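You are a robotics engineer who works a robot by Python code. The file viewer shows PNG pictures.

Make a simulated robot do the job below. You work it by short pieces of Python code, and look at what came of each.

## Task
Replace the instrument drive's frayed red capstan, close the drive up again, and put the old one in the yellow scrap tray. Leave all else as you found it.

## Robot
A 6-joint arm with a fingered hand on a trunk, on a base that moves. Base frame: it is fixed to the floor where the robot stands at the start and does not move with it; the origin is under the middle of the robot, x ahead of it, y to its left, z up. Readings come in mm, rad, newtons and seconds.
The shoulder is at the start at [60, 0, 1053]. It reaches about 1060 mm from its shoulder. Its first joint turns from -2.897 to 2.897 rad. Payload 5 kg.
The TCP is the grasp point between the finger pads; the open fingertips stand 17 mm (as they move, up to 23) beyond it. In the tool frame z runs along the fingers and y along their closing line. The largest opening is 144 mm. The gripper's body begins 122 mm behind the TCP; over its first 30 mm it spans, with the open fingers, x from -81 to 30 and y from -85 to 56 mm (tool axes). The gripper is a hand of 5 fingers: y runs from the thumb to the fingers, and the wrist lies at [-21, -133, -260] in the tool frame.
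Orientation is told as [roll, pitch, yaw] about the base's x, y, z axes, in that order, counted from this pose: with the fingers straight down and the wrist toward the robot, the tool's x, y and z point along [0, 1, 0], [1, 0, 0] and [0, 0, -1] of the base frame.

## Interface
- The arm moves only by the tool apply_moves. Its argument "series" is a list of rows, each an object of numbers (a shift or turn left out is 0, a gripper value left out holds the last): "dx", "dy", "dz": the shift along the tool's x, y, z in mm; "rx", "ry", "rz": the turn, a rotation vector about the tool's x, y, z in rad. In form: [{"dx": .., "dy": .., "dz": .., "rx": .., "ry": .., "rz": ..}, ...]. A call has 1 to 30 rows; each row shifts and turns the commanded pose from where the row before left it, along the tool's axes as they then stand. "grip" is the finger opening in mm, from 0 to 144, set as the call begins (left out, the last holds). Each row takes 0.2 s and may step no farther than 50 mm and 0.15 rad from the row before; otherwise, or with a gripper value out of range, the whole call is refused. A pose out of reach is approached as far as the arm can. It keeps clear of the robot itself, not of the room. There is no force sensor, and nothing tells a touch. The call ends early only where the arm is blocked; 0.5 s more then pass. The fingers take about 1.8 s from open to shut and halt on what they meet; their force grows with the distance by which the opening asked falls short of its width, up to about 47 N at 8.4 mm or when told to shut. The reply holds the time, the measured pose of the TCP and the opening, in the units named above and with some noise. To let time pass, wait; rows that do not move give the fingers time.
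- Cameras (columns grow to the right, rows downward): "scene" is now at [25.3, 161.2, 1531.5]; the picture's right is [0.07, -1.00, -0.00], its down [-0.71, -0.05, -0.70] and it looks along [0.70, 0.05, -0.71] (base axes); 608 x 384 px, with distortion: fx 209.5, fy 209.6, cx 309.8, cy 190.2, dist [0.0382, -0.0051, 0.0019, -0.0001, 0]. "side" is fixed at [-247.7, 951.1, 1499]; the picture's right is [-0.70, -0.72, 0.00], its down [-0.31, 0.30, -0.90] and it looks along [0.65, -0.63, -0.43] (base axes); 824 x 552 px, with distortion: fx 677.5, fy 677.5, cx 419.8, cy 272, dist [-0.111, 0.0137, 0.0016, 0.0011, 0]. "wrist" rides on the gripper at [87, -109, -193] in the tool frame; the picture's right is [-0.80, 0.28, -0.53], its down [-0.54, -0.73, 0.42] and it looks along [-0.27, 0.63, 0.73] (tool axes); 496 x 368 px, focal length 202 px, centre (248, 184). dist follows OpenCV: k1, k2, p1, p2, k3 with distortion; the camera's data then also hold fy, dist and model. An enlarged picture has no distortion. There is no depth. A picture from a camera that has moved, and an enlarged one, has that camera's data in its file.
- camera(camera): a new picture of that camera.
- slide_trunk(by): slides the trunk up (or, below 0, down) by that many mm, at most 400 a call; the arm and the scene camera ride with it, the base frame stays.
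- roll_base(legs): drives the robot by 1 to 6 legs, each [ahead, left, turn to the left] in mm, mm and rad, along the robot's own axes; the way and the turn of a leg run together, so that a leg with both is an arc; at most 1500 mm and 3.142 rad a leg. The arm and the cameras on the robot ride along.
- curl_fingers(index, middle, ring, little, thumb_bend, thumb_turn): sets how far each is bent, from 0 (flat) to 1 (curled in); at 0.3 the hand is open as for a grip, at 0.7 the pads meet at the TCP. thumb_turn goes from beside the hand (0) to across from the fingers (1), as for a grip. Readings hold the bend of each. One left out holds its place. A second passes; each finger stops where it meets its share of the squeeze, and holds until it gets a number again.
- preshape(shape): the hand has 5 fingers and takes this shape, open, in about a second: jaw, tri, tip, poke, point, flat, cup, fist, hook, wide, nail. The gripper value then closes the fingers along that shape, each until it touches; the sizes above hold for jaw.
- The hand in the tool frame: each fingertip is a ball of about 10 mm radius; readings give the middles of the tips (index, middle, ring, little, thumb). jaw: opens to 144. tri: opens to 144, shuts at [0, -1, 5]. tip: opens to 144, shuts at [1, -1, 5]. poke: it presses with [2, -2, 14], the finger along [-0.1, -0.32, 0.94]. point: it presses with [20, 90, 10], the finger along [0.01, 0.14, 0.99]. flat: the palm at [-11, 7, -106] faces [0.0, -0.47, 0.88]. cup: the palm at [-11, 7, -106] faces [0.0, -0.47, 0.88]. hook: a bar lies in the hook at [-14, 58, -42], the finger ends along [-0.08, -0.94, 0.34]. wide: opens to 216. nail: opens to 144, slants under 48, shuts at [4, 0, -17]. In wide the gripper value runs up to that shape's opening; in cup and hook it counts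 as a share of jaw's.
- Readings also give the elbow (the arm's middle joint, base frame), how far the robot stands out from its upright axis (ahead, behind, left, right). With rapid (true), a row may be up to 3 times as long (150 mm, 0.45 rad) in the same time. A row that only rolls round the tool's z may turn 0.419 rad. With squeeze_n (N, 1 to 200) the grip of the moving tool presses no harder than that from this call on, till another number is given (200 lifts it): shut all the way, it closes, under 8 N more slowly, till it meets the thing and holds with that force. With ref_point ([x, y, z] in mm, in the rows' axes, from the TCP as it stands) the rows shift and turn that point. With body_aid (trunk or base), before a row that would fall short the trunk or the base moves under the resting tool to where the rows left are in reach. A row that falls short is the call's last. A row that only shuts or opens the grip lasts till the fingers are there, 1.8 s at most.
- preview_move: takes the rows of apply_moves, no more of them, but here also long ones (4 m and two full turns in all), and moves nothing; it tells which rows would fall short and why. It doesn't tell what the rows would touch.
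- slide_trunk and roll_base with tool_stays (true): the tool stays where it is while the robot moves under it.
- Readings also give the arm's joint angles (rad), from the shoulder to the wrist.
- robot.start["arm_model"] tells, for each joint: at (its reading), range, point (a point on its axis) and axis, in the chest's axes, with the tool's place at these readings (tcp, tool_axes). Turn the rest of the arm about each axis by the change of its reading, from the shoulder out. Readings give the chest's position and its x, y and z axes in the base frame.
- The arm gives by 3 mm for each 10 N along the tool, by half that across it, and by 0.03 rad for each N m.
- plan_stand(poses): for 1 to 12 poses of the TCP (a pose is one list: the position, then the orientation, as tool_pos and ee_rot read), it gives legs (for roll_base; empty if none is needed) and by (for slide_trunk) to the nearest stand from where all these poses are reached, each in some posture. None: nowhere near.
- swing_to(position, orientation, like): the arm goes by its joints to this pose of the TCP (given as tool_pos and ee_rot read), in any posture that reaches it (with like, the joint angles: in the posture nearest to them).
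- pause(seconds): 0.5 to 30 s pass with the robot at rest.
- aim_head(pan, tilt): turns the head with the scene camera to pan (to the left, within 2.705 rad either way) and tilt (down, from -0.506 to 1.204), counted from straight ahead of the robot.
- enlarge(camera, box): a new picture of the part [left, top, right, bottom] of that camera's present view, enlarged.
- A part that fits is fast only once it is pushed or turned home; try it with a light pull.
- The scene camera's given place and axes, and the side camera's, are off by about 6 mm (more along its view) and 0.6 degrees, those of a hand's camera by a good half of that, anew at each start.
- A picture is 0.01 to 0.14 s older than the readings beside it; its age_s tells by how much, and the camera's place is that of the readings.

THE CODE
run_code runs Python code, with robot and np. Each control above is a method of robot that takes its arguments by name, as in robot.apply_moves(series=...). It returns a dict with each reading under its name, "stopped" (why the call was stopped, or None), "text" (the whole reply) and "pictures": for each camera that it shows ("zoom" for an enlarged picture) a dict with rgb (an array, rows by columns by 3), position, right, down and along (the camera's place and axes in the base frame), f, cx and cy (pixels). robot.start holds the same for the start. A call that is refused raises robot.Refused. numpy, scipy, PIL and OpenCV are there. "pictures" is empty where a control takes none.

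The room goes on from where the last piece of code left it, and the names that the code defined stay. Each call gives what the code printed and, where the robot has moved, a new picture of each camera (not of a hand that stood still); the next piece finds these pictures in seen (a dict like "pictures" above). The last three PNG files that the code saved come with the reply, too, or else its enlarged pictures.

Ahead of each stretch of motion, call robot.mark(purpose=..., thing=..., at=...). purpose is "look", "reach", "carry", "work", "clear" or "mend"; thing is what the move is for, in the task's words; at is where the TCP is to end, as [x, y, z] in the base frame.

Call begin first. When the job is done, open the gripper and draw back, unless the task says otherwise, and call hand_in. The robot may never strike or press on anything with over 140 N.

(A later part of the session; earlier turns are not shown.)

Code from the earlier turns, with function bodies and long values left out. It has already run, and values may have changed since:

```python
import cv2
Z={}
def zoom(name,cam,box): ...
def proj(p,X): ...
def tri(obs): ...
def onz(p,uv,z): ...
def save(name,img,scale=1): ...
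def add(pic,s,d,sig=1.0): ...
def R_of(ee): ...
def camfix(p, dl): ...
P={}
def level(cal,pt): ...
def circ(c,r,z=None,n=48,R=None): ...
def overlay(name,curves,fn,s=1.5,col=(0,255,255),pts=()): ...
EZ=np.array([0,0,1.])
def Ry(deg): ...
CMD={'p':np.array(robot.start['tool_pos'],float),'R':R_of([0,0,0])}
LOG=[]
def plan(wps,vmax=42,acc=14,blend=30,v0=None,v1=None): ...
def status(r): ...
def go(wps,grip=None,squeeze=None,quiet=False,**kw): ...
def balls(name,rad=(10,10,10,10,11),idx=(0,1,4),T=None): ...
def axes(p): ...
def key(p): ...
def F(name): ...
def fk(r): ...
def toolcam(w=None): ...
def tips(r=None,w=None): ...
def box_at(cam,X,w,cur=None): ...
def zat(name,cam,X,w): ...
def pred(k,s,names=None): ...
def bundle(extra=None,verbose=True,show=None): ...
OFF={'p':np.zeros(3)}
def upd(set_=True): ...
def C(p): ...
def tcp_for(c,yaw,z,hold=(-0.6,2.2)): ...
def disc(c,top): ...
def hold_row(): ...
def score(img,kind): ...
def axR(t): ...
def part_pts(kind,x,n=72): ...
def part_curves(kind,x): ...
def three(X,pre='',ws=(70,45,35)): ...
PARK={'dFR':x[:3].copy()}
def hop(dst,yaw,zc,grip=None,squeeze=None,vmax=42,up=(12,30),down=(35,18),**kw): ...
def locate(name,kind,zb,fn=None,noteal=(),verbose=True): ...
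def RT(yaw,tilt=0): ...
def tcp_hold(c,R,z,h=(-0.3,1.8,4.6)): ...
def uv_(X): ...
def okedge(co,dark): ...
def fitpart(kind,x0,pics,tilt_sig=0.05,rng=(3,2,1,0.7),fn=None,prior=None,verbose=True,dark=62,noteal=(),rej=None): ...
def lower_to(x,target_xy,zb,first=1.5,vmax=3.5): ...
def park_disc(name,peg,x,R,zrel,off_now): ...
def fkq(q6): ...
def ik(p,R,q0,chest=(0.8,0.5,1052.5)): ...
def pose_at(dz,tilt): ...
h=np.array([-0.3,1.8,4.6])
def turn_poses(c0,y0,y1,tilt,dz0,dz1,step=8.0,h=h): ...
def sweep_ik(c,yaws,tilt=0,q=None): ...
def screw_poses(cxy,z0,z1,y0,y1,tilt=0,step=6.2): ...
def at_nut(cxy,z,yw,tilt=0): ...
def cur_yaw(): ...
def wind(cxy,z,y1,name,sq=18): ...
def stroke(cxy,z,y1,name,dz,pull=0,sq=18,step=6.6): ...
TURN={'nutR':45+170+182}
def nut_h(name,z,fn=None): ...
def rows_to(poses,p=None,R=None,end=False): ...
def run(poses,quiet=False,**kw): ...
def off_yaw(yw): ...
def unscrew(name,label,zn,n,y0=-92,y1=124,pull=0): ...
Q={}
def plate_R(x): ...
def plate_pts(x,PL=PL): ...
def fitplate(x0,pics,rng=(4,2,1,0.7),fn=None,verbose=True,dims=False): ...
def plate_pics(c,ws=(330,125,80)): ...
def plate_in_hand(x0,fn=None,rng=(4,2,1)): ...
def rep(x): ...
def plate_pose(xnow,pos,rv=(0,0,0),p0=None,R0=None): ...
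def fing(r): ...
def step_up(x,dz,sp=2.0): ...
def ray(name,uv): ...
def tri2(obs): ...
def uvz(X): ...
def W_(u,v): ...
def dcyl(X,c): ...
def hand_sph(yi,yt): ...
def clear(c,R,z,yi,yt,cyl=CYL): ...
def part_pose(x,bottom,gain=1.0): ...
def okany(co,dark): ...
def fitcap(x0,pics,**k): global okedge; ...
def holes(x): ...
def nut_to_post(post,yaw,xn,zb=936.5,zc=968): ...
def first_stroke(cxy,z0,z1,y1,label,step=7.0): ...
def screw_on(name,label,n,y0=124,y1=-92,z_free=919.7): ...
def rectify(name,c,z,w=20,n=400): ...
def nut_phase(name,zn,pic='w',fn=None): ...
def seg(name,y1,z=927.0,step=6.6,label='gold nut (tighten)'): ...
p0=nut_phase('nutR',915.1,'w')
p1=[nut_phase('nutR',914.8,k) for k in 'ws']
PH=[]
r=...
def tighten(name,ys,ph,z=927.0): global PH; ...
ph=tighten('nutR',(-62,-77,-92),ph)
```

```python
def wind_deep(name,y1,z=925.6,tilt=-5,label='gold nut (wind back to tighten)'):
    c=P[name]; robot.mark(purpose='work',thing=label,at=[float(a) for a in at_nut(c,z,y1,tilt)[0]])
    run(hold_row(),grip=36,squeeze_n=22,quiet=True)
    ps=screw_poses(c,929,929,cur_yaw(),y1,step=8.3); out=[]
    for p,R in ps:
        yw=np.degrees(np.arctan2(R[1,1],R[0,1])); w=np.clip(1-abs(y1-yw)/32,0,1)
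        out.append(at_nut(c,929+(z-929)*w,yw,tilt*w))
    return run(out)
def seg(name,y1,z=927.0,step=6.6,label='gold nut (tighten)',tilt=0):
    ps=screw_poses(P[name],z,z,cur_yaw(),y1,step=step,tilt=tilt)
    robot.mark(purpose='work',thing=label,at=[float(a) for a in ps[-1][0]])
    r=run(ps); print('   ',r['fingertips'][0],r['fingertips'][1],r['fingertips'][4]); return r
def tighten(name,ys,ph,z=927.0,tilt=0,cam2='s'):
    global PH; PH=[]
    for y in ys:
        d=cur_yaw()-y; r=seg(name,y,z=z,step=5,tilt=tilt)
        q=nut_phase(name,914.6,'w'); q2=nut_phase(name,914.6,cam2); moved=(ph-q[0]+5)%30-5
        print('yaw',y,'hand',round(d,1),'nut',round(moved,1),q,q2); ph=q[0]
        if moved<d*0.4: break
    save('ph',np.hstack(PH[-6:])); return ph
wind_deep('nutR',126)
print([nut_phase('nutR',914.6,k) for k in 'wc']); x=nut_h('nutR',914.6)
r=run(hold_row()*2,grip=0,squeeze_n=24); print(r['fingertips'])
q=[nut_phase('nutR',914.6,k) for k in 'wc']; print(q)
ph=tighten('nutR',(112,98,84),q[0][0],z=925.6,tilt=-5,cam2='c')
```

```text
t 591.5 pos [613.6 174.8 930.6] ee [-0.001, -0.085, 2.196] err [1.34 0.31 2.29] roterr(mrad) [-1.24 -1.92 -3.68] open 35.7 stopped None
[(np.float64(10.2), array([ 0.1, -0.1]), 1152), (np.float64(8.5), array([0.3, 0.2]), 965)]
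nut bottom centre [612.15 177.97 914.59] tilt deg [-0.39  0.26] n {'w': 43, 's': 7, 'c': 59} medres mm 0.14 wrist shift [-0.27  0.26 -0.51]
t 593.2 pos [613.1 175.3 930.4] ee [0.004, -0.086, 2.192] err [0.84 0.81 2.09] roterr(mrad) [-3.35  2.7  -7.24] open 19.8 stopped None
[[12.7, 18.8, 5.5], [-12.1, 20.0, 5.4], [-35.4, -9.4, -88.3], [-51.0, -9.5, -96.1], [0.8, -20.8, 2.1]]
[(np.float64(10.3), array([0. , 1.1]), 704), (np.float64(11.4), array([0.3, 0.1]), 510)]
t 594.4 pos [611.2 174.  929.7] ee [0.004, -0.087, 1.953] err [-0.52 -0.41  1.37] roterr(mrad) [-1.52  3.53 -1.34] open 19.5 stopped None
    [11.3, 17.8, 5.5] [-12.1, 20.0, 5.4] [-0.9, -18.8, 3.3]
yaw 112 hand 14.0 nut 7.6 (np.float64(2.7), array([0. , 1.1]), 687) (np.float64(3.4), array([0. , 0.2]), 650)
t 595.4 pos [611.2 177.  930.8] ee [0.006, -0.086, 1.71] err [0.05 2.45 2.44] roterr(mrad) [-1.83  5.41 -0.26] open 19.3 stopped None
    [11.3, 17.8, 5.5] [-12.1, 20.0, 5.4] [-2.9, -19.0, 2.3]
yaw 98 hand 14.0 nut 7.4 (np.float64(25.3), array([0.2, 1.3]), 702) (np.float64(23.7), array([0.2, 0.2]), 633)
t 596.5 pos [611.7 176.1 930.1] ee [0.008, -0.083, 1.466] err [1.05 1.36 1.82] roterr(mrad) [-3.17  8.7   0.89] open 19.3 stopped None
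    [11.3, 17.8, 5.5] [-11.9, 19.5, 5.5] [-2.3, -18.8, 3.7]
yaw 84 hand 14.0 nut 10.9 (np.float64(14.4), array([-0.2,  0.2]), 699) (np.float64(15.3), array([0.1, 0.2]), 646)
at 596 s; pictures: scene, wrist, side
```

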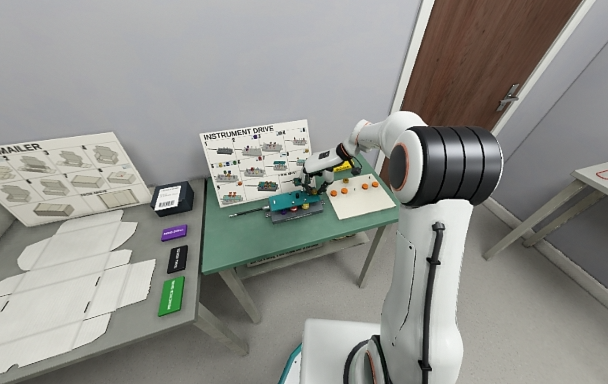

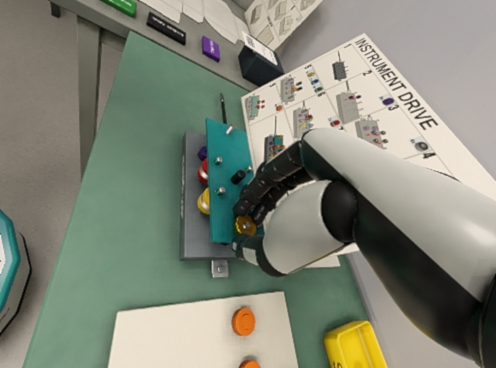

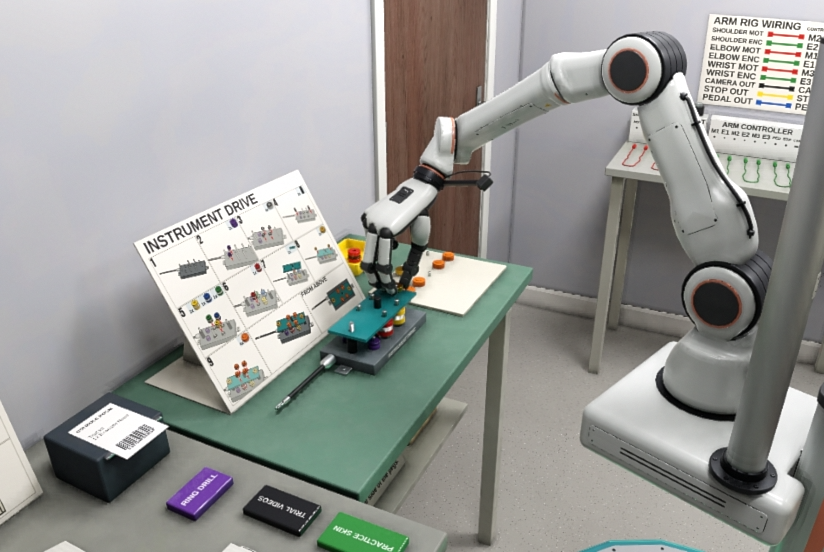

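```python
print(TURN)
print({k:(v['cam'],v['state'].get('t')) for k,v in Z.items()})
for p,R,r in LOG:
    if 105<r['t']<345:
        c=p+R@h
        if np.linalg.norm(c[:2]-P['nutR'][:2])<8 and r['t']<175 or np.linalg.norm(c[:2]-P['nutL'][:2])<8 and r['t']<262:
            f=np.array(r['fingertips']); yw=np.degrees(np.arctan2(R[1,1],R[0,1]))
            print(r['t'],'yaw %.0f'%yw,'z %.1f'%c[2],'yawerr %.0f'%((r['ee_rot'][2]-np.radians(yw))*1000),'op',r['opening'],f[0],f[1],f[4])
```

```text
{'nutR': 1569, 'nutL': 1512}
{'sc_d': ('scene', None), 'sd_d': ('side', None), 'sc_m': ('scene', None), 'sd_m': ('side', None), 'w0_m': ('wrist', None), 'w0_d': ('wrist', None), 'sc_t': ('scene', None), 'sd_n': ('side', None), 'sd_o': ('side', None), 'w1_d': ('wrist', None), 'w1_m': ('wrist', None), 'sd_h1': ('side', None), 'w1_f': ('wrist', None), 'sd_f1': ('side', None), 'sc_f1': ('scene', None), 'w2_d': ('wrist', None), 'w2_all': ('wrist', None), 'sd_2': ('side', None), 'w': ('wrist', None), 's': ('side', None), 'c': ('scene', None), 'qw': ('wrist', None), 'qs': ('side', None), 'qc': ('scene', None), 't': ('scene', None), 'w0': ('wrist', None), 'sd_p': ('side', None), 'sc_p': ('scene', None), 'pw': ('wrist', None), 'ps': ('side', None), 'pc': ('scene', None), 'a': ('side', None), 'b': ('side', None), 't2': ('side', None)}
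105.8 yaw 120 z 925.7 yawerr 4 op 18.5 [13.5 17.7  5. ] [-12.7  18.3   5.9] [ -0.3 -19.6   4.1]
106.4 yaw 120 z 928.5 yawerr 3 op 18.3 [13.5 17.7  5. ] [-11.9  17.9   5.9] [ -0.3 -19.6   4.1]
107.9 yaw 120 z 928.5 yawerr 3 op 36.9 [13.1 28.   6. ] [-13.   28.3   5.8] [ -0.5 -28.8   3.5]
113.4 yaw -62 z 925.4 yawerr -4 op 37.2 [13.1 28.   6. ] [-13.   28.3   5.8] [ -0.5 -28.8   3.5]
114.9 yaw -62 z 925.4 yawerr 0 op 18.6 [11.7 18.1  6.6] [-13.2  18.    4. ] [  0.2 -19.6   4.2]
121.4 yaw 120 z 928.9 yawerr -1 op 17.9 [12.5 17.1  5.3] [-13.6  16.7   5. ] [  1.2 -20.8   4.1]
122.9 yaw 120 z 928.9 yawerr -1 op 36.2 [12.1 27.6  5.7] [-13.2  27.8   6.4] [  0.6 -29.9   3. ]
128.5 yaw -72 z 925.8 yawerr -2 op 36.2 [12.1 27.6  5.7] [-13.2  27.8   6.4] [  0.  -29.8   3.9]
130.2 yaw -72 z 925.8 yawerr -4 op 20.7 [12.8 18.5  4.6] [-12.2  20.    5.7] [ -0.3 -21.7   3.3]
136.6 yaw 121 z 926.5 yawerr -7 op 18.9 [12.9 17.5  5.4] [-13.2  18.    4.8] [ -0.3 -21.7   3.3]
137.2 yaw 124 z 929.3 yawerr -7 op 18.1 [12.9 17.5  5.4] [-13.2  18.    4.8] [ -0.3 -21.7   3.3]
138.7 yaw 124 z 929.3 yawerr -6 op 35.4 [13.2 26.8  5. ] [-11.6  28.    5.5] [ -0.3 -28.9   4. ]
144.5 yaw -72 z 926.2 yawerr -7 op 35.9 [12.5 28.1  5.4] [-11.6  28.    5.5] [ -0.3 -28.9   4. ]
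146.2 yaw -72 z 926.2 yawerr -4 op 21.3 [13.5 20.3  5.1] [-11.8  22.3   4.2] [  0.6 -18.5   3.6]
152.7 yaw 121 z 926.9 yawerr -8 op 17.5 [13.1 17.8  5.2] [-11.7  19.9   4.9] [  2.9 -19.8   3.7]
153.5 yaw 124 z 929.7 yawerr -3 op 17.6 [13.2 18.9  5.5] [-11.7  19.9   4.9] [  2.  -19.5   3.9]
155.0 yaw 124 z 929.7 yawerr -4 op 37.0 [12.  27.7  5.6] [-13.3  28.1   5.1] [ -0.8 -30.2   3.6]
160.5 yaw -68 z 926.1 yawerr -13 op 37.0 [12.  27.7  5.6] [-13.3  28.1   5.1] [ -0.8 -30.2   3.6]
162.4 yaw -68 z 926.1 yawerr -8 op 20.0 [12.8 18.5  6.3] [-12.3  19.8   4.9] [ -0.1 -19.9   3.9]
168.8 yaw 120 z 928.1 yawerr -5 op 18.9 [11.4 18.2  5.8] [-11.8  17.9   4.6] [  2.3 -21.    4.2]
169.1 yaw 120 z 929.5 yawerr -7 op 19.3 [11.4 18.2  5.8] [-12.5  19.1   5.1] [  1.4 -21.2   3.7]
170.6 yaw 120 z 929.5 yawerr -8 op 37.4 [12.5 27.3  6. ] [-13.2  28.4   5.5] [ -0.4 -29.8   3.8]
229.5 yaw -92 z 943.0 yawerr -3 op 37.8 [12.2 27.2  4.3] [-12.6  27.6   5.6] [ -0.8 -28.8   3.9]
230.8 yaw -92 z 923.9 yawerr -1 op 33.9 [12.1 26.8  4.7] [-12.8  27.1   6.2] [  0.4 -27.6   4.2]
232.1 yaw -92 z 923.9 yawerr 1 op 20.3 [11.6 19.3  5.8] [-12.1  18.9   4.8] [ -0.6 -20.2   4.4]
238.5 yaw 124 z 925.6 yawerr -5 op 18.0 [13.9 18.2  4.5] [-12.1  18.2   4.8] [  1.  -20.8   4.6]
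240.0 yaw 124 z 925.6 yawerr -5 op 37.2 [12.1 28.   5.7] [-11.8  28.3   5.6] [ -0.2 -29.3   4.2]
246.1 yaw -92 z 925.3 yawerr -3 op 37.2 [12.1 28.   5.7] [-11.8  28.3   5.6] [  0.2 -29.1   3.8]
248.3 yaw -92 z 925.3 yawerr 3 op 20.6 [12.1 18.7  4.7] [-12.1  19.8   5.2] [  0.4 -19.7   4.8]
254.7 yaw 124 z 926.0 yawerr -5 op 18.6 [12.8 19.9  4.6] [-12.1  19.8   5.2] [  0.6 -19.8   4.2]
256.2 yaw 124 z 926.0 yawerr -9 op 36.8 [12.1 27.9  5.3] [-11.7  27.8   5. ] [ -0.1 -28.7   4.4]
at 596 s; pictures: none, as the robot has not moved
```

```python
for k in ['sd_n','sd_d','sc_d','w0_d','w1_d','w2_d','sd_2','sd_o']:
    p=F(k); print(k,p['rgb'].shape,round(p['f']),[np.round(proj(p,np.r_[P[n][:2],928])[0]) for n in('nutR','nutL')],'px/mm',round(p['f']/np.dot(np.r_[P['nutR'][:2],928]-p['position'],p['along']),1))
def phase_of(pic,name,zn):
    global zat
    z0=zat; zat=lambda *a:None; Z['w_']=Z.get('w'); Z['w']=Z[pic]
    try: return nut_phase(name,zn,'w')
    finally: zat=z0; Z['w']=Z['w_']
PH=[]
for n in('nutR','nutL'):
    for k in ['sd_d','sc_d','w1_d','w2_d']:
        try: print(n,k,phase_of(k,n,914.6))
        except Exception as e: print(n,k,e)
save('ph',np.vstack([np.hstack(PH[:4]),np.hstack(PH[4:8])]))
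save('n',Z['sd_n']['rgb'],1)
```

```text
sd_n (549, 824, 3) 9897 [array([1007., -343.]), array([361., 220.])] px/mm 7.7
sd_d (549, 824, 3) 3704 [array([526.,  73.]), array([284., 284.])] px/mm 2.9
sc_d (384, 608, 3) 1922 [array([478.,  86.]), array([108., 168.])] px/mm 2.3
w0_d (368, 496, 3) 743 [array([ 95., 136.]), array([-530., -111.])] px/mm 2.2
w1_d (368, 496, 3) 619 [array([378., 240.]), array([153.,  37.])] px/mm 1.7
w2_d (368, 496, 3) 708 [array([318., 352.]), array([ 66., -50.])] px/mm 3.0
sd_2 (549, 824, 3) 5541 [array([608., 271.]), array([247., 586.])] px/mm 4.3
sd_o (549, 824, 3) 6755 [array([468.,  53.]), array([ 27., 438.])] px/mm 5.2
nutR sd_d (np.float64(20.6), array([-0.1,  0. ]), 1175)
nutR sc_d (np.float64(19.7), array([0.3, 0. ]), 1034)
nutR w1_d (np.float64(19.8), array([0.9, 0.4]), 961)
nutR w2_d (np.float64(24.1), array([0.9, 0.3]), 267)
nutL sd_d (np.float64(20.7), array([ 0.4, -0.3]), 1157)
nutL sc_d (np.float64(21.3), array([ 0.4, -0.1]), 1109)
nutL w1_d (np.float64(21.4), array([0.6, 0.3]), 950)
nutL w2_d (np.float64(0.0), array([-2.4, -2.4]), 0)
at 596 s; pictures: ph.png, n.png
```

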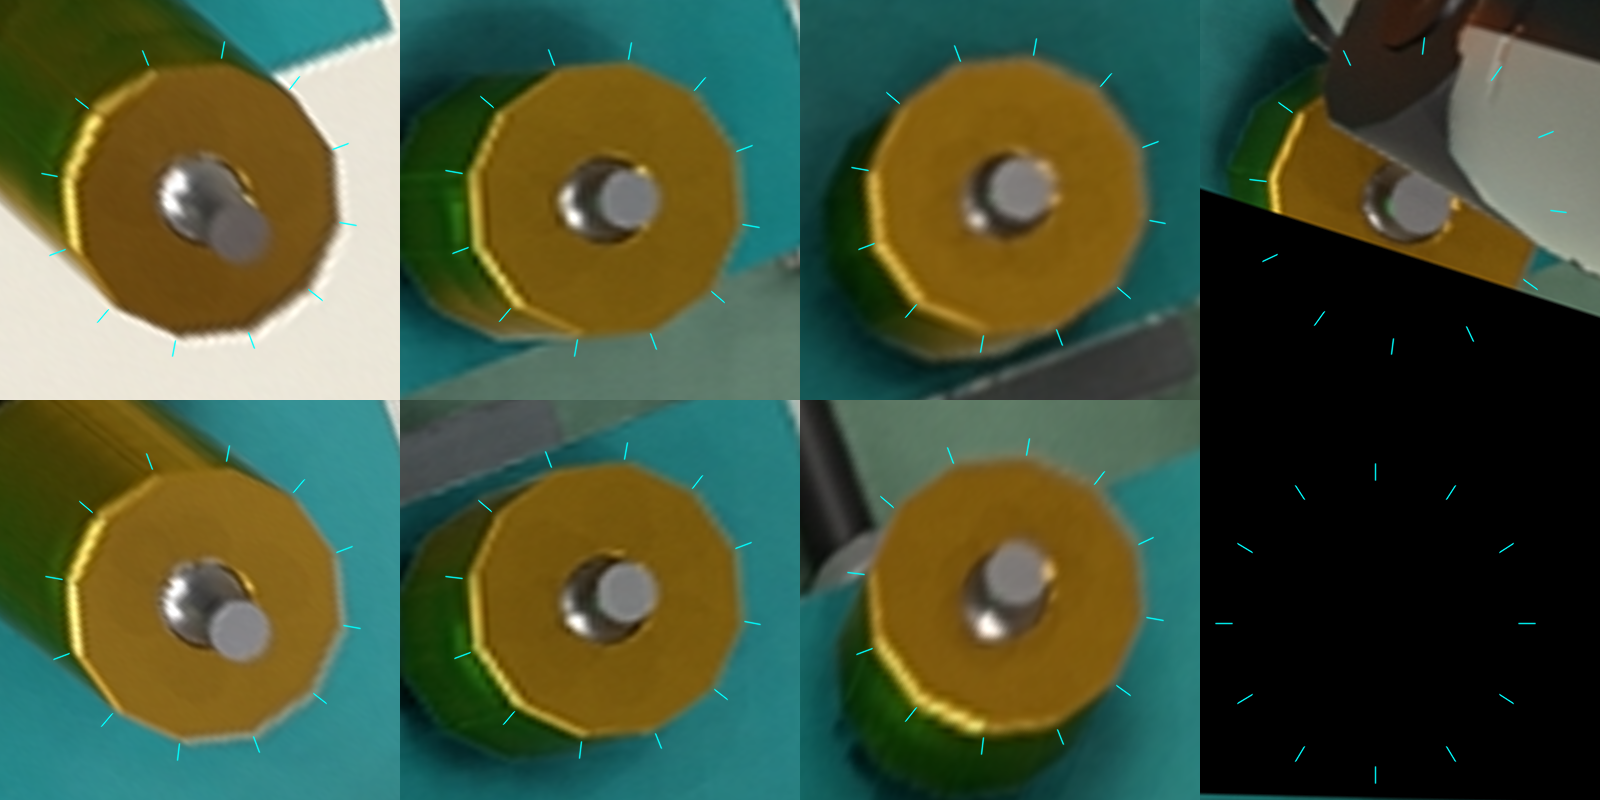

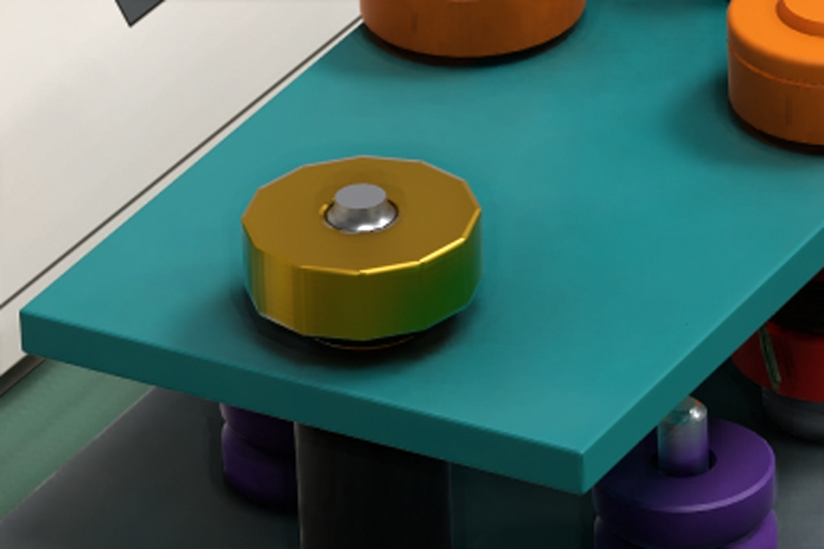

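```python
def rewind_deep(name,y1,z=925.6,tilt=-5):
    c=P[name]; robot.mark(purpose='work',thing='gold nut (wind back to tighten)',at=[float(a) for a in at_nut(c,z,y1,tilt)[0]])
    run(hold_row(),grip=35,quiet=True)
    return run(screw_poses(c,z,z,cur_yaw(),y1,tilt=tilt,step=8.3))
rewind_deep('nutR',128)
print([nut_phase('nutR',914.6,k) for k in 'wc']); x=nut_h('nutR',914.6)
r=run(hold_row()*2,grip=0,squeeze_n=26); print(r['fingertips'])
q=[nut_phase('nutR',914.6,k) for k in 'wc']; print(q)
ph=tighten('nutR',(113,98,84),q[0][0],z=925.6,tilt=-5,cam2='c')
_=three(np.r_[P['nutR'][:2],923.5])
```

```text
t 600.0 pos [613.9 175.1 930.7] ee [-0.005, -0.089, 2.23] err [1.64 0.54 2.37] roterr(mrad) [ 4.53 -2.65 -4.16] open 35.3 stopped None
[(np.float64(16.5), array([-0.2,  1.7]), 1148), (np.float64(15.1), array([0.7, 0.1]), 945)]
nut bottom centre [611.91 178.   914.79] tilt deg [-0.28  0.09] n {'w': 28, 's': 4, 'c': 53} medres mm 0.12 wrist shift [-0.06  0.65  0.4 ]
t 601.7 pos [613.7 175.2 930.5] ee [-0.002, -0.089, 2.227] err [1.44 0.64 2.17] roterr(mrad) [ 2.7  -0.29 -6.9 ] open 19.4 stopped None
[[11.9, 18.9, 5.4], [-12.4, 20.3, 5.2], [-35.1, -9.6, -89.6], [-52.1, -8.2, -97.2], [0.2, -20.1, 3.7]]
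[(np.float64(15.9), array([-0.4,  2. ]), 687), (np.float64(15.2), array([0.2, 0.1]), 510)]
t 603.0 pos [613.1 175.2 930.8] ee [0.003, -0.082, 1.972] err [1.37 0.73 2.45] roterr(mrad) [-5.91  1.11  0.54] open 18.4 stopped None
    [11.1, 17.7, 5.2] [-12.4, 19.8, 6.8] [-2.8, -18.3, 3.2]
yaw 113 hand 15.0 nut 0.8 (np.float64(15.1), array([0.6, 1.5]), 696) (np.float64(15.6), array([0.6, 0.3]), 619)
at 603 s; pictures: scene, wrist, side, ph.png
```

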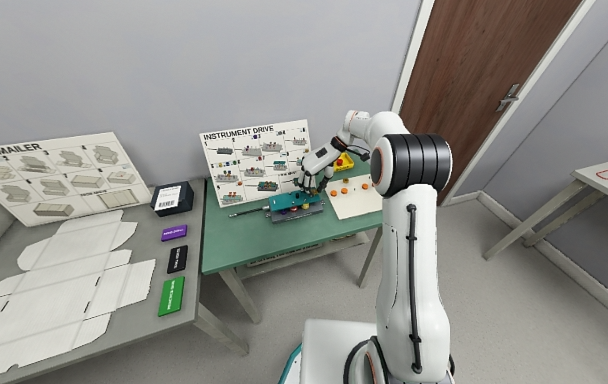

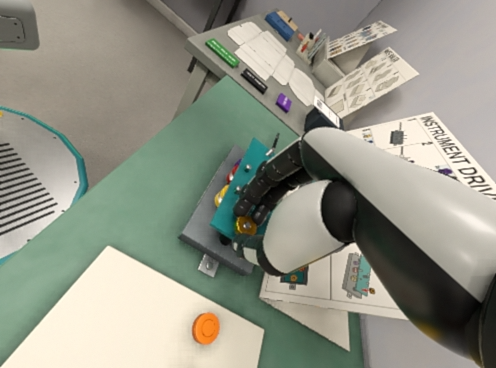

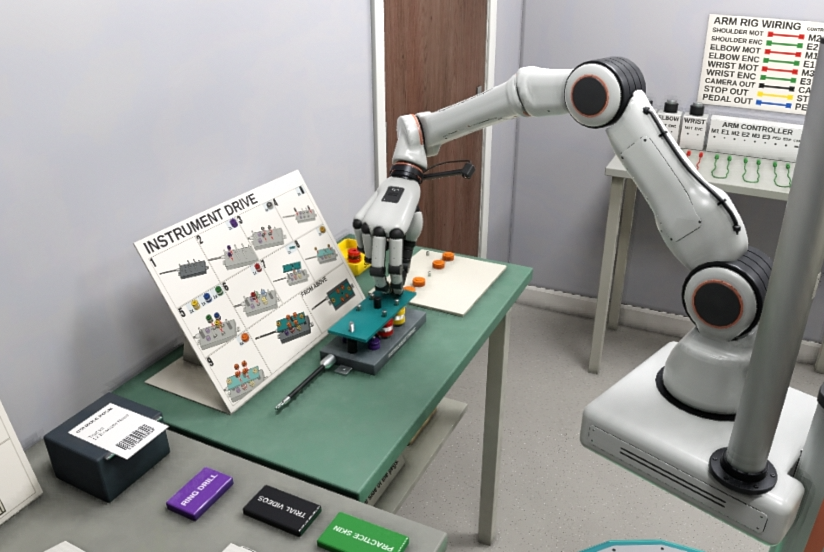

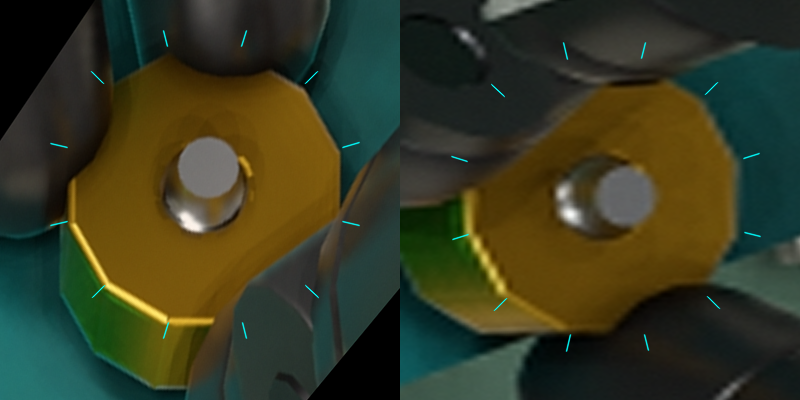

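```python
ph=tighten('nutR',(99,85),ph,z=925.6,tilt=-5,cam2='c')
```

```text
t 604.3 pos [614.1 175.1 929.9] ee [-0.003, -0.083, 1.729] err [2.91 0.59 1.53] roterr(mrad) [-3.53 -3.45  0.94] open 18.3 stopped None
    [12.4, 19.1, 4.2] [-11.6, 18.7, 6.3] [-2.8, -18.3, 3.2]
yaw 99 hand 14.0 nut 6.1 (np.float64(9.0), array([-0.7, -0.1]), 728) (np.float64(11.9), array([0.6, 0.2]), 606)
t 605.5 pos [611.8 176.3 929.5] ee [0.001, -0.091, 1.484] err [1.12 1.51 1.21] roterr(mrad) [4.08 0.58 0.19] open 17.8 stopped None
    [12.3, 17.7, 5.5] [-13.6, 19.3, 5.8] [5.9, -18.9, 3.3]
yaw 85 hand 14.0 nut 10.2 (np.float64(28.8), array([-0.2,  0. ]), 527) (np.float64(29.3), array([0.1, 0.3]), 587)
at 605 s; pictures: scene, wrist, side, ph.png
```

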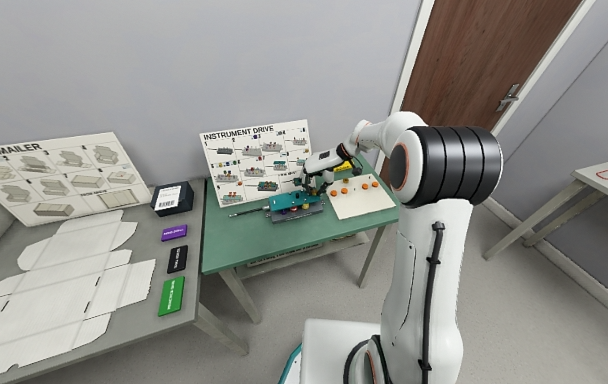

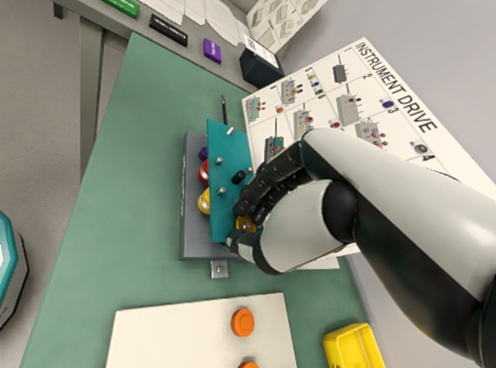

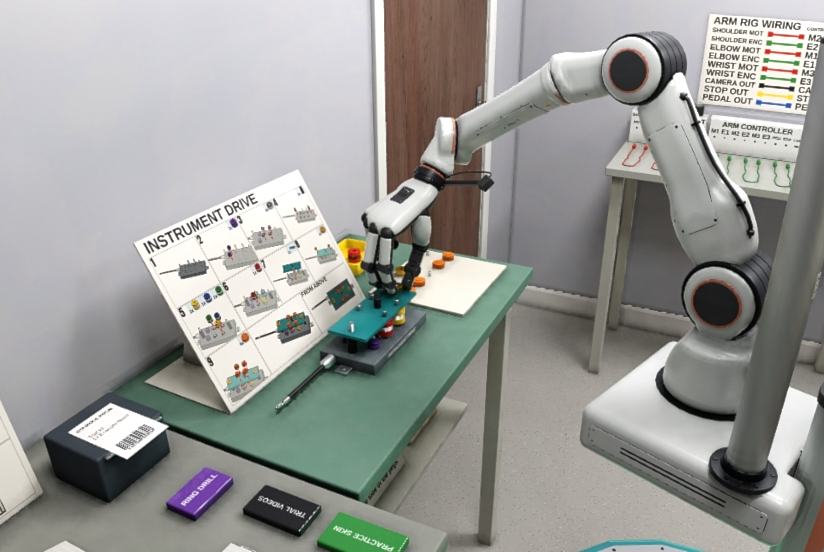

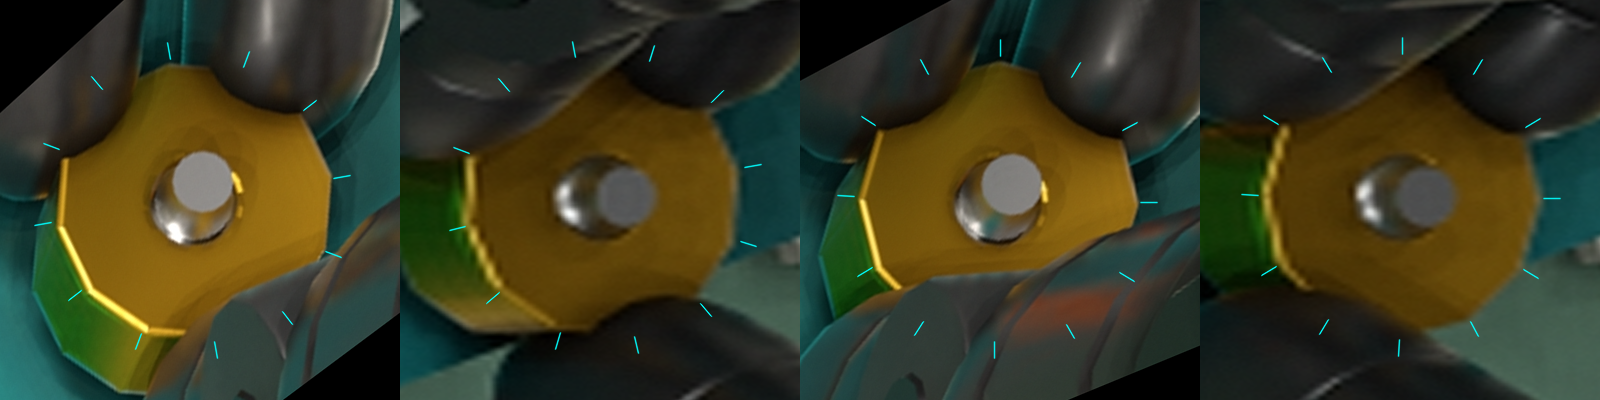

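```python
robot.mark(purpose='clear',thing='gold nut',at=[612.0,178.0,960.0])
r=run(hold_row(),grip=35,squeeze_n=14)
OFF['p']=np.array([0.3,0.4,2.3])
RN=RT(75,0); cM=PARK['nutL'][:2]; tg=tcp_hold(cM,RN,870.4)
robot.mark(purpose='reach',thing='gold nut',at=[float(a) for a in tg])
r=hop(C(tg+EZ*22),RN,958,up=(14,30),down=(60,45),vmax=40,acc=10,v1=4); print(r['fingertips'],r['opening'])
pics=three(np.r_[cM,866])
xs=fitpart('nut',np.r_[cM,859],['s','c'],tilt_sig=1e-3,fn='l')
xw=fitpart('nut',np.r_[cM,859],['w'],tilt_sig=1e-3,prior=np.array([20,20,0.05]))
p,R=toolcam(Z['w']); inh=R.T@(xw[:3]-p); print('nut in tool',inh,p-CMD['p'])
def cmp_nut(name,old,fn):
    X=np.r_[P[name][:2],924]; zat('s','side',X,22); zat('c','scene',X,22); out=[]
    for k in old+['s','c']:
        p=F(k); uv=proj(p,X)[0]; s=p['f']/np.dot(X-p['position'],p['along'])
        a=np.linspace(-19,19,380); A,B=np.meshgrid(a,a); v=X-p['position']; v/=np.linalg.norm(v); e1=np.cross(v,EZ); e1/=np.linalg.norm(e1); e2=np.cross(v,e1)
        q=proj(p,X+A.reshape(-1,1)*e1+B.reshape(-1,1)*e2)-0.5
        out.append(cv2.remap(p['rgb'],q[:,0].reshape(380,380).astype(np.float32),q[:,1].reshape(380,380).astype(np.float32),cv2.INTER_CUBIC))
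    n=len(old); im=np.hstack([out[0],out[n],out[1],out[n+1]]).copy()
    for y in range(0,380,20): im[y,::6]=(0,255,255)
    save(fn,im); return out
o=cmp_nut('nutR',['sd_o','sc_d'],'cmp')
for k in ['sd_o','sd_d','s']: fitpart('nut',np.r_[P['nutR'][:2],914.6],[k],tilt_sig=1e-3,prior=np.array([.05,.05,20]),rng=(1.5,1,0.7))
```

```text
t 607.0 pos [611.8 175.9 929.8] ee [-0.001, -0.089, 1.477] err [1.12 1.11 1.51] roterr(mrad) [ 1.91 -1.23 -6.99] open 36.4 stopped None
t 609.9 pos [746.7  34.3 896.4] ee [0.003, 0.002, 1.303] err [ 0.   -0.95  1.66] roterr(mrad) [-0.83  3.71 -5.79] open 36.4 stopped None
[[11.6, 27.6, 5.9], [-11.4, 27.3, 5.1], [-35.0, -10.1, -78.9], [-51.0, -11.9, -88.7], [1.1, -29.2, 3.0]] 36.4
nut bottom centre [747.99  37.09 858.57] tilt deg [-0.01  0.01] n {'s': 41, 'c': 46} medres mm 0.16 wrist shift [0. 0. 0.]
nut bottom centre [747.63  37.94 858.99] tilt deg [-0. -0.] n {'w': 50} medres mm 0.15 wrist shift [0. 0. 0.]
nut in tool [-2.7   3.58 39.06] [-2.47 -0.04  3.32]
nut bottom centre [612.15 177.73 914.66] tilt deg [0.   0.02] n {'sd_o': 59} medres mm 0.13 wrist shift [0. 0. 0.]
nut bottom centre [612.15 177.72 914.62] tilt deg [-0.    0.01] n {'sd_d': 62} medres mm 0.14 wrist shift [0. 0. 0.]
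nut bottom centre [612.14 177.72 914.66] tilt deg [-0.    0.01] n {'s': 50} medres mm 0.1 wrist shift [0. 0. 0.]
at 610 s; pictures: scene, wrist, side, l.png, cmp.png
```

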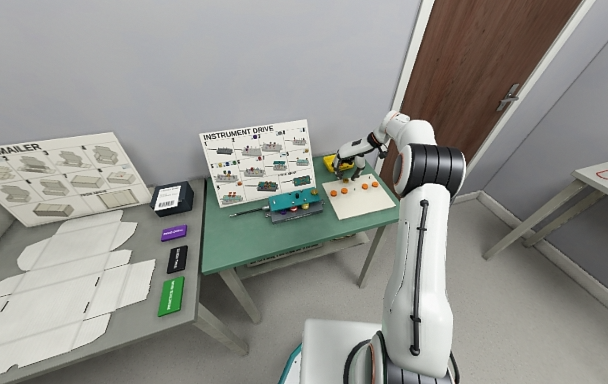

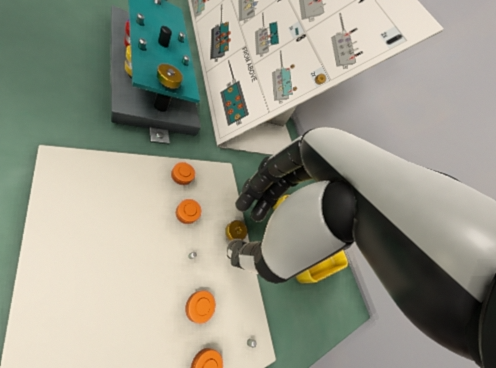

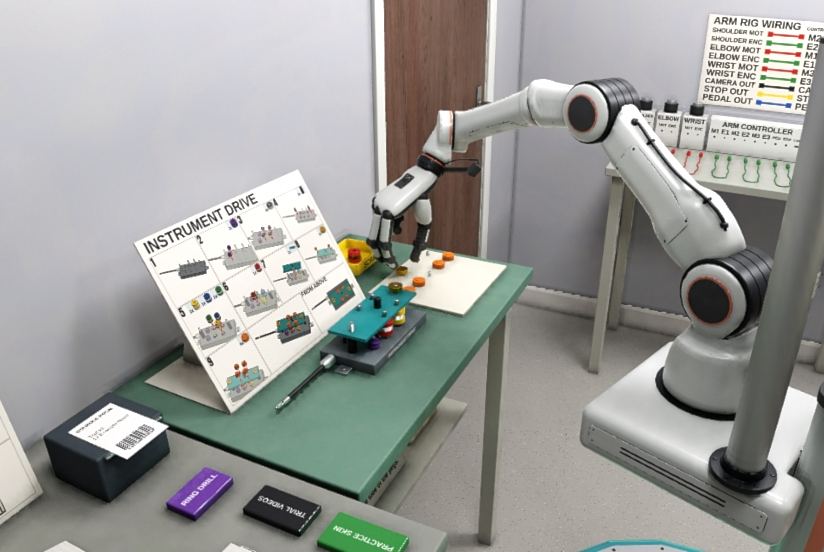

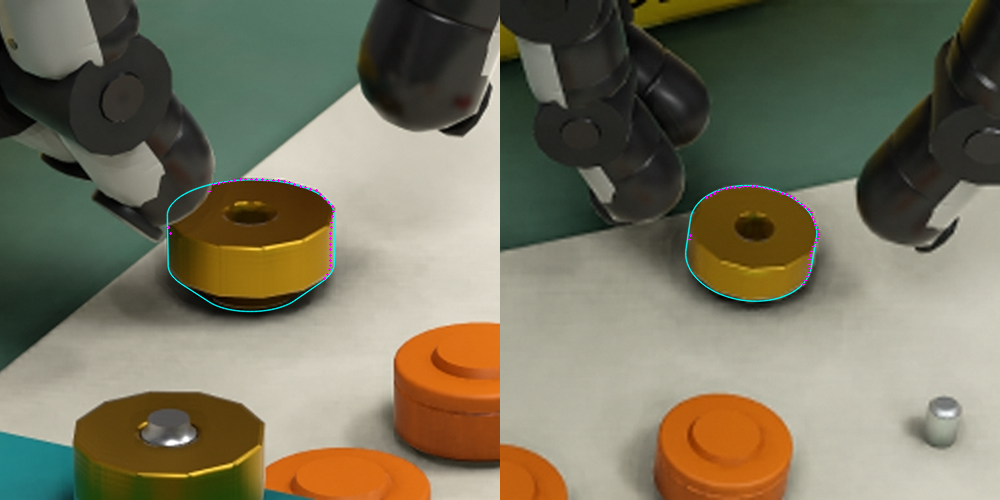

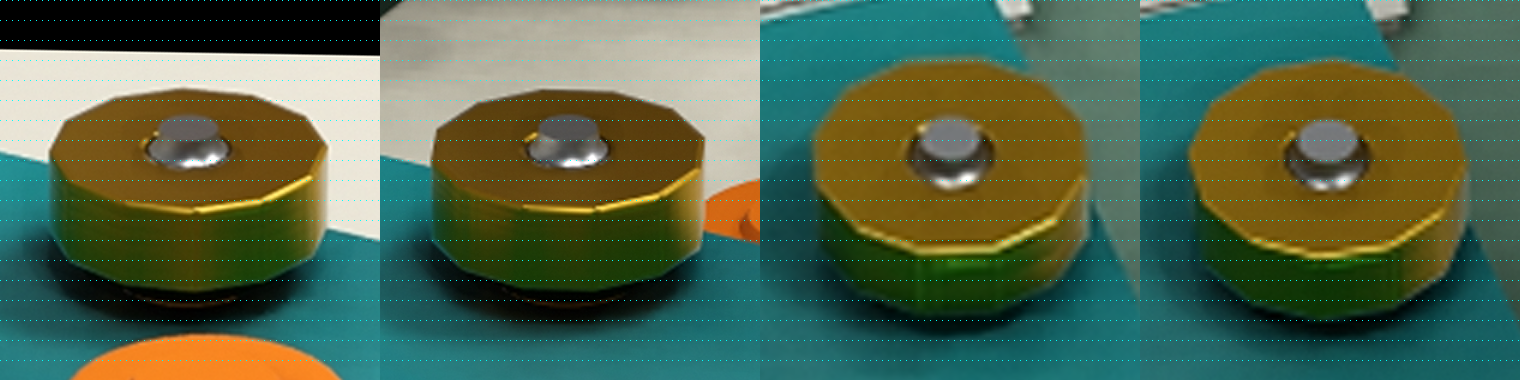

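```python
d=np.array([2.1,1.0,0])
r=go([(CMD['p']+d-EZ*6,RN),(CMD['p']+d-EZ*22.4,RN)],vmax=9,acc=4,v0=4,v1=2,blend=3)
r=run(hold_row(),grip=0,squeeze_n=14); print(r['fingertips'],r['opening'])
robot.mark(purpose='carry',thing='gold nut',at=[float(a) for a in at_nut(Q['postL'],931.5,124)[0]])
r=go([(CMD['p']+EZ*14,RN)],vmax=8,acc=3,v0=2,v1=5); print(r['fingertips'],r['opening'])
pics=three(np.r_[cM,880])
xn=fitpart('nut',np.r_[cM,873],pics,fn='l',tilt_sig=0.1)
p,R=toolcam(Z['w']); xw=fitpart('nut',xn,['w'],tilt_sig=0.01,prior=np.array([20,20,0.1])); print('in tool',R.T@(xw[:3]-p))
```

```text
t 611.3 pos [749.3  37.1 874.9] ee [0.003, 0.002, 1.303] err [0.47 0.87 2.56] roterr(mrad) [-0.83  3.71 -5.79] open 36.4 stopped None
t 612.0 pos [749.4  36.6 875.1] ee [0.003, 0.004, 1.303] err [0.57 0.37 2.76] roterr(mrad) [-2.76  4.23 -5.79] open 25.3 stopped None
[[13.0, 20.9, 6.3], [-11.8, 20.7, 5.6], [-35.0, -10.1, -78.9], [-51.0, -11.9, -88.7], [-0.3, -24.2, 3.8]] 25.3
t 613.3 pos [748.8  36.7 886.9] ee [0.003, 0.002, 1.303] err [-0.02  0.47  0.56] roterr(mrad) [-0.83  3.71 -5.79] open 18.9 stopped None
[[12.1, 19.0, 5.5], [-13.0, 17.2, 5.3], [-34.9, -10.0, -88.6], [-50.8, -9.9, -96.6], [-1.3, -22.0, 3.8]] 18.9
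nut bottom centre [747.51  36.66 871.37] tilt deg [-0.35  1.66] n {'w': 1, 's': 40, 'c': 35} medres mm 0.11 wrist shift [ 0.25 -0.28 -0.01]
nut bottom centre [750.74  37.62 871.37] tilt deg [-0.41  1.41] n {'w': 27} medres mm 0.09 wrist shift [0. 0. 0.]
in tool [ 0.19  1.54 18.35]
at 613 s; pictures: scene, wrist, side, l.png
```

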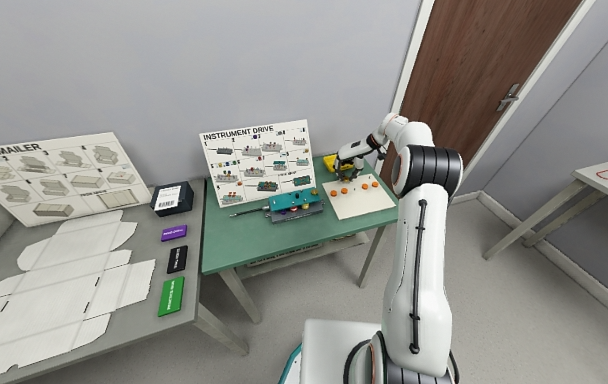

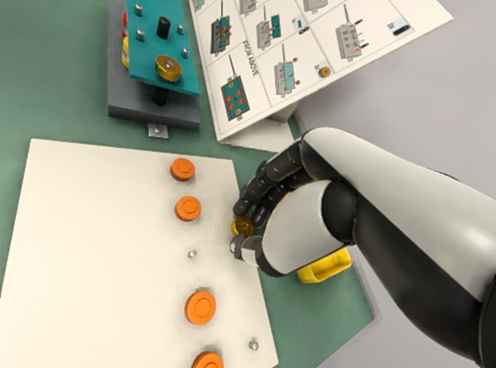

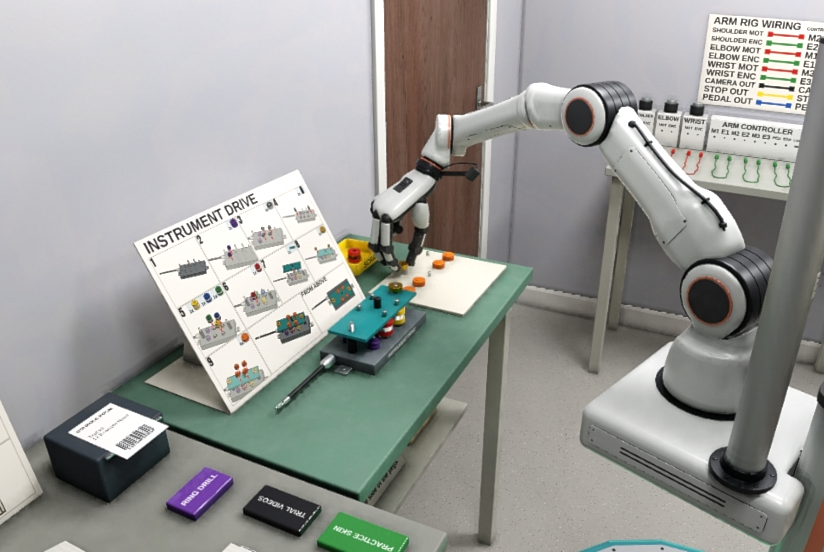

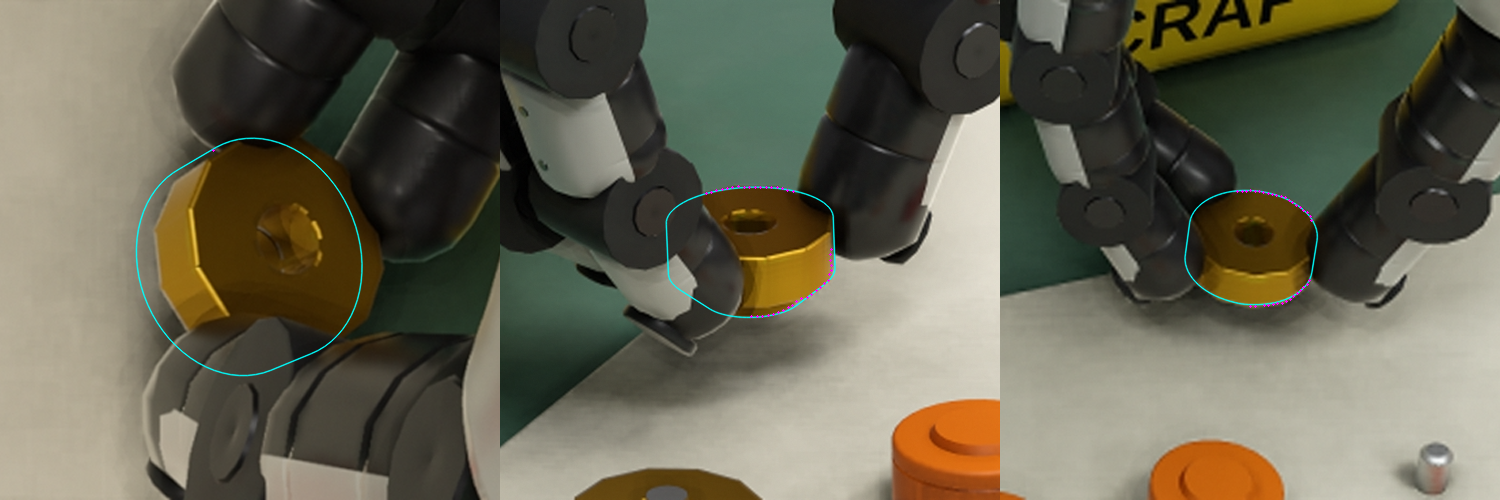

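```python
post=Q['postL']; hl=np.array([-0.1,1.4,16.5]); R=RT(124); zb=935.0; zc=968
end=np.r_[post[:2],zb]-R@hl-np.array([0.0,1.2,2.0])
r=go([(np.r_[CMD['p'][:2],zc],CMD['R']),(np.r_[W_(110,15),zc],RT(95)),(np.r_[end[:2],zc],R),(end,R)],blend=[(55,55),70,(40,14)],vmax=42,acc=9,v0=7,v1=3); print(r['fingertips'],r['opening'],r['joint angles'])
pics=three(np.r_[post[:2],zb+6])
xn=fitpart('nut',np.r_[post[:2],zb],pics,fn='l',tilt_sig=0.06,rng=(4,3,2,1,0.7)); print(post)
```

```text
t 617.2 pos [556.5 332.  951.7] ee [-0.001, 0.006, 2.158] err [1.   2.82 2.2 ] roterr(mrad) [-4.12 -3.88 -5.78] open 18.6 stopped None
[[12.1, 19.0, 5.5], [-11.7, 17.2, 4.1], [-35.7, -6.6, -92.7], [-51.5, -7.8, -99.5], [-0.2, -22.0, 4.4]] 18.6 [-0.375, 0.604, 0.0, 1.33, 0.127, 1.682, -2.466]
nut bottom centre [554.75 329.94 935.61] tilt deg [-2.67  0.3 ] n {'w': 28, 's': 10, 'c': 41} medres mm 0.12 wrist shift [ 0.44 -0.48 -0.53]
[554.81 331.62 931.35]
at 617 s; pictures: scene, wrist, side, l.png
```

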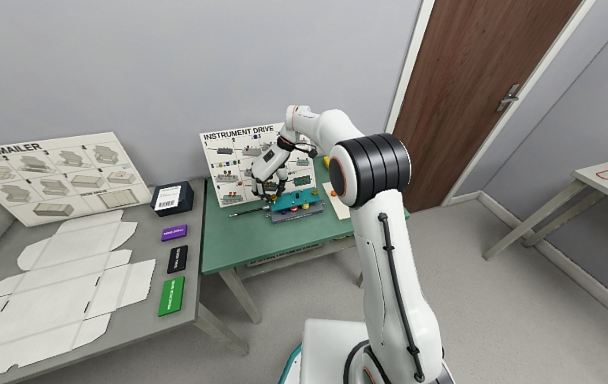

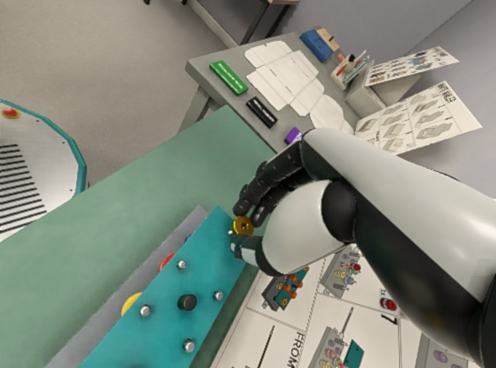

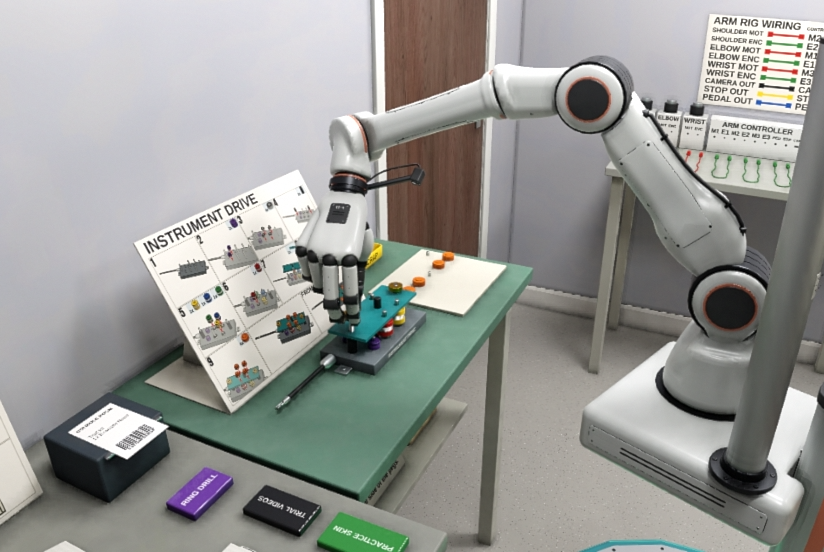

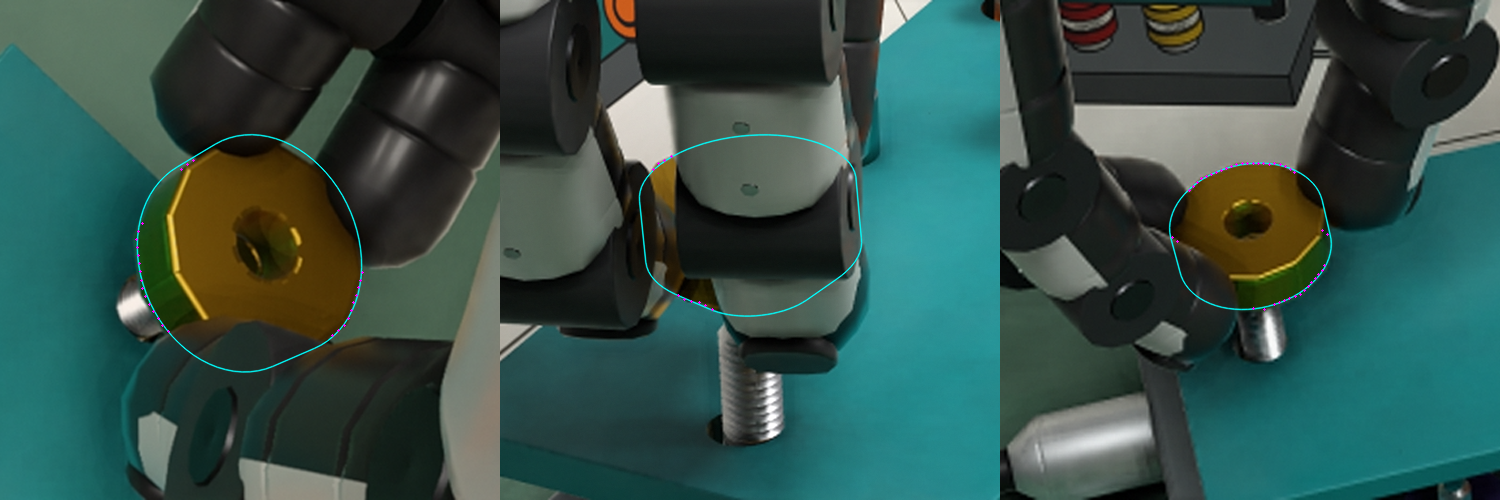

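```python
OFF['p']=np.array([0,0.5,2.3])
a=part_pose(xn,np.r_[post[:2],932.8],0.6)
r=go([a],vmax=6,acc=3,v0=3,v1=2)
pics=three(np.r_[post[:2],936])
xn=fitpart('nut',np.r_[post[:2],932.8],pics,fn='a',tilt_sig=0.04,rng=(3,2,1,0.7))
assert np.linalg.norm(xn[:2]-post[:2])<1.2
d=np.r_[(post[:2]-xn[:2])*0.6,0]
r=go([(CMD['p']+d-EZ*1.0,CMD['R']),(CMD['p']+d+EZ*(919.0-xn[2]),CMD['R'])],vmax=2.6,acc=1,v0=1.5,v1=1.5,blend=0.5); print(r['fingertips'],r['opening'])
pics=three(np.r_[post[:2],926])
xn=fitpart('nut',np.r_[post[:2],919.7],pics,fn='b',tilt_sig=0.04,rng=(3,2,1,0.7))
print('hold by cmd',(CMD['p']+CMD['R']@h+off_yaw(124)))
```

```text
t 618.1 pos [559.2 330.9 949.4] ee [-0.017, -0.017, 2.16] err [3.68 0.48 2.7 ] roterr(mrad) [-3.57 -1.11 -3.95] open 18.6 stopped None
nut bottom centre [555.74 331.27 933.36] tilt deg [-2.24 -0.78] n {'w': 30, 's': 10, 'c': 41} medres mm 0.11 wrist shift [ 0.7  -0.1  -0.44]
t 619.8 pos [554.8 332.7 936.8] ee [-0.018, -0.023, 2.157] err [-0.16  2.06  4.5 ] roterr(mrad) [ 1.97  1.4  -6.97] open 18.4 stopped None
[[12.2, 18.1, 5.3], [-11.7, 17.2, 4.1], [-35.7, -6.6, -92.7], [-51.5, -7.8, -99.5], [-0.2, -22.0, 4.4]] 18.4
nut bottom centre [553.3  330.72 921.55] tilt deg [-6.5  -1.01] n {'w': 13, 's': 7, 'c': 37} medres mm 0.12 wrist shift [0.43 0.46 0.15]
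hold by cmd [555.12 333.61 929.45]
at 620 s; pictures: scene, wrist, side, a.png, b.png
```

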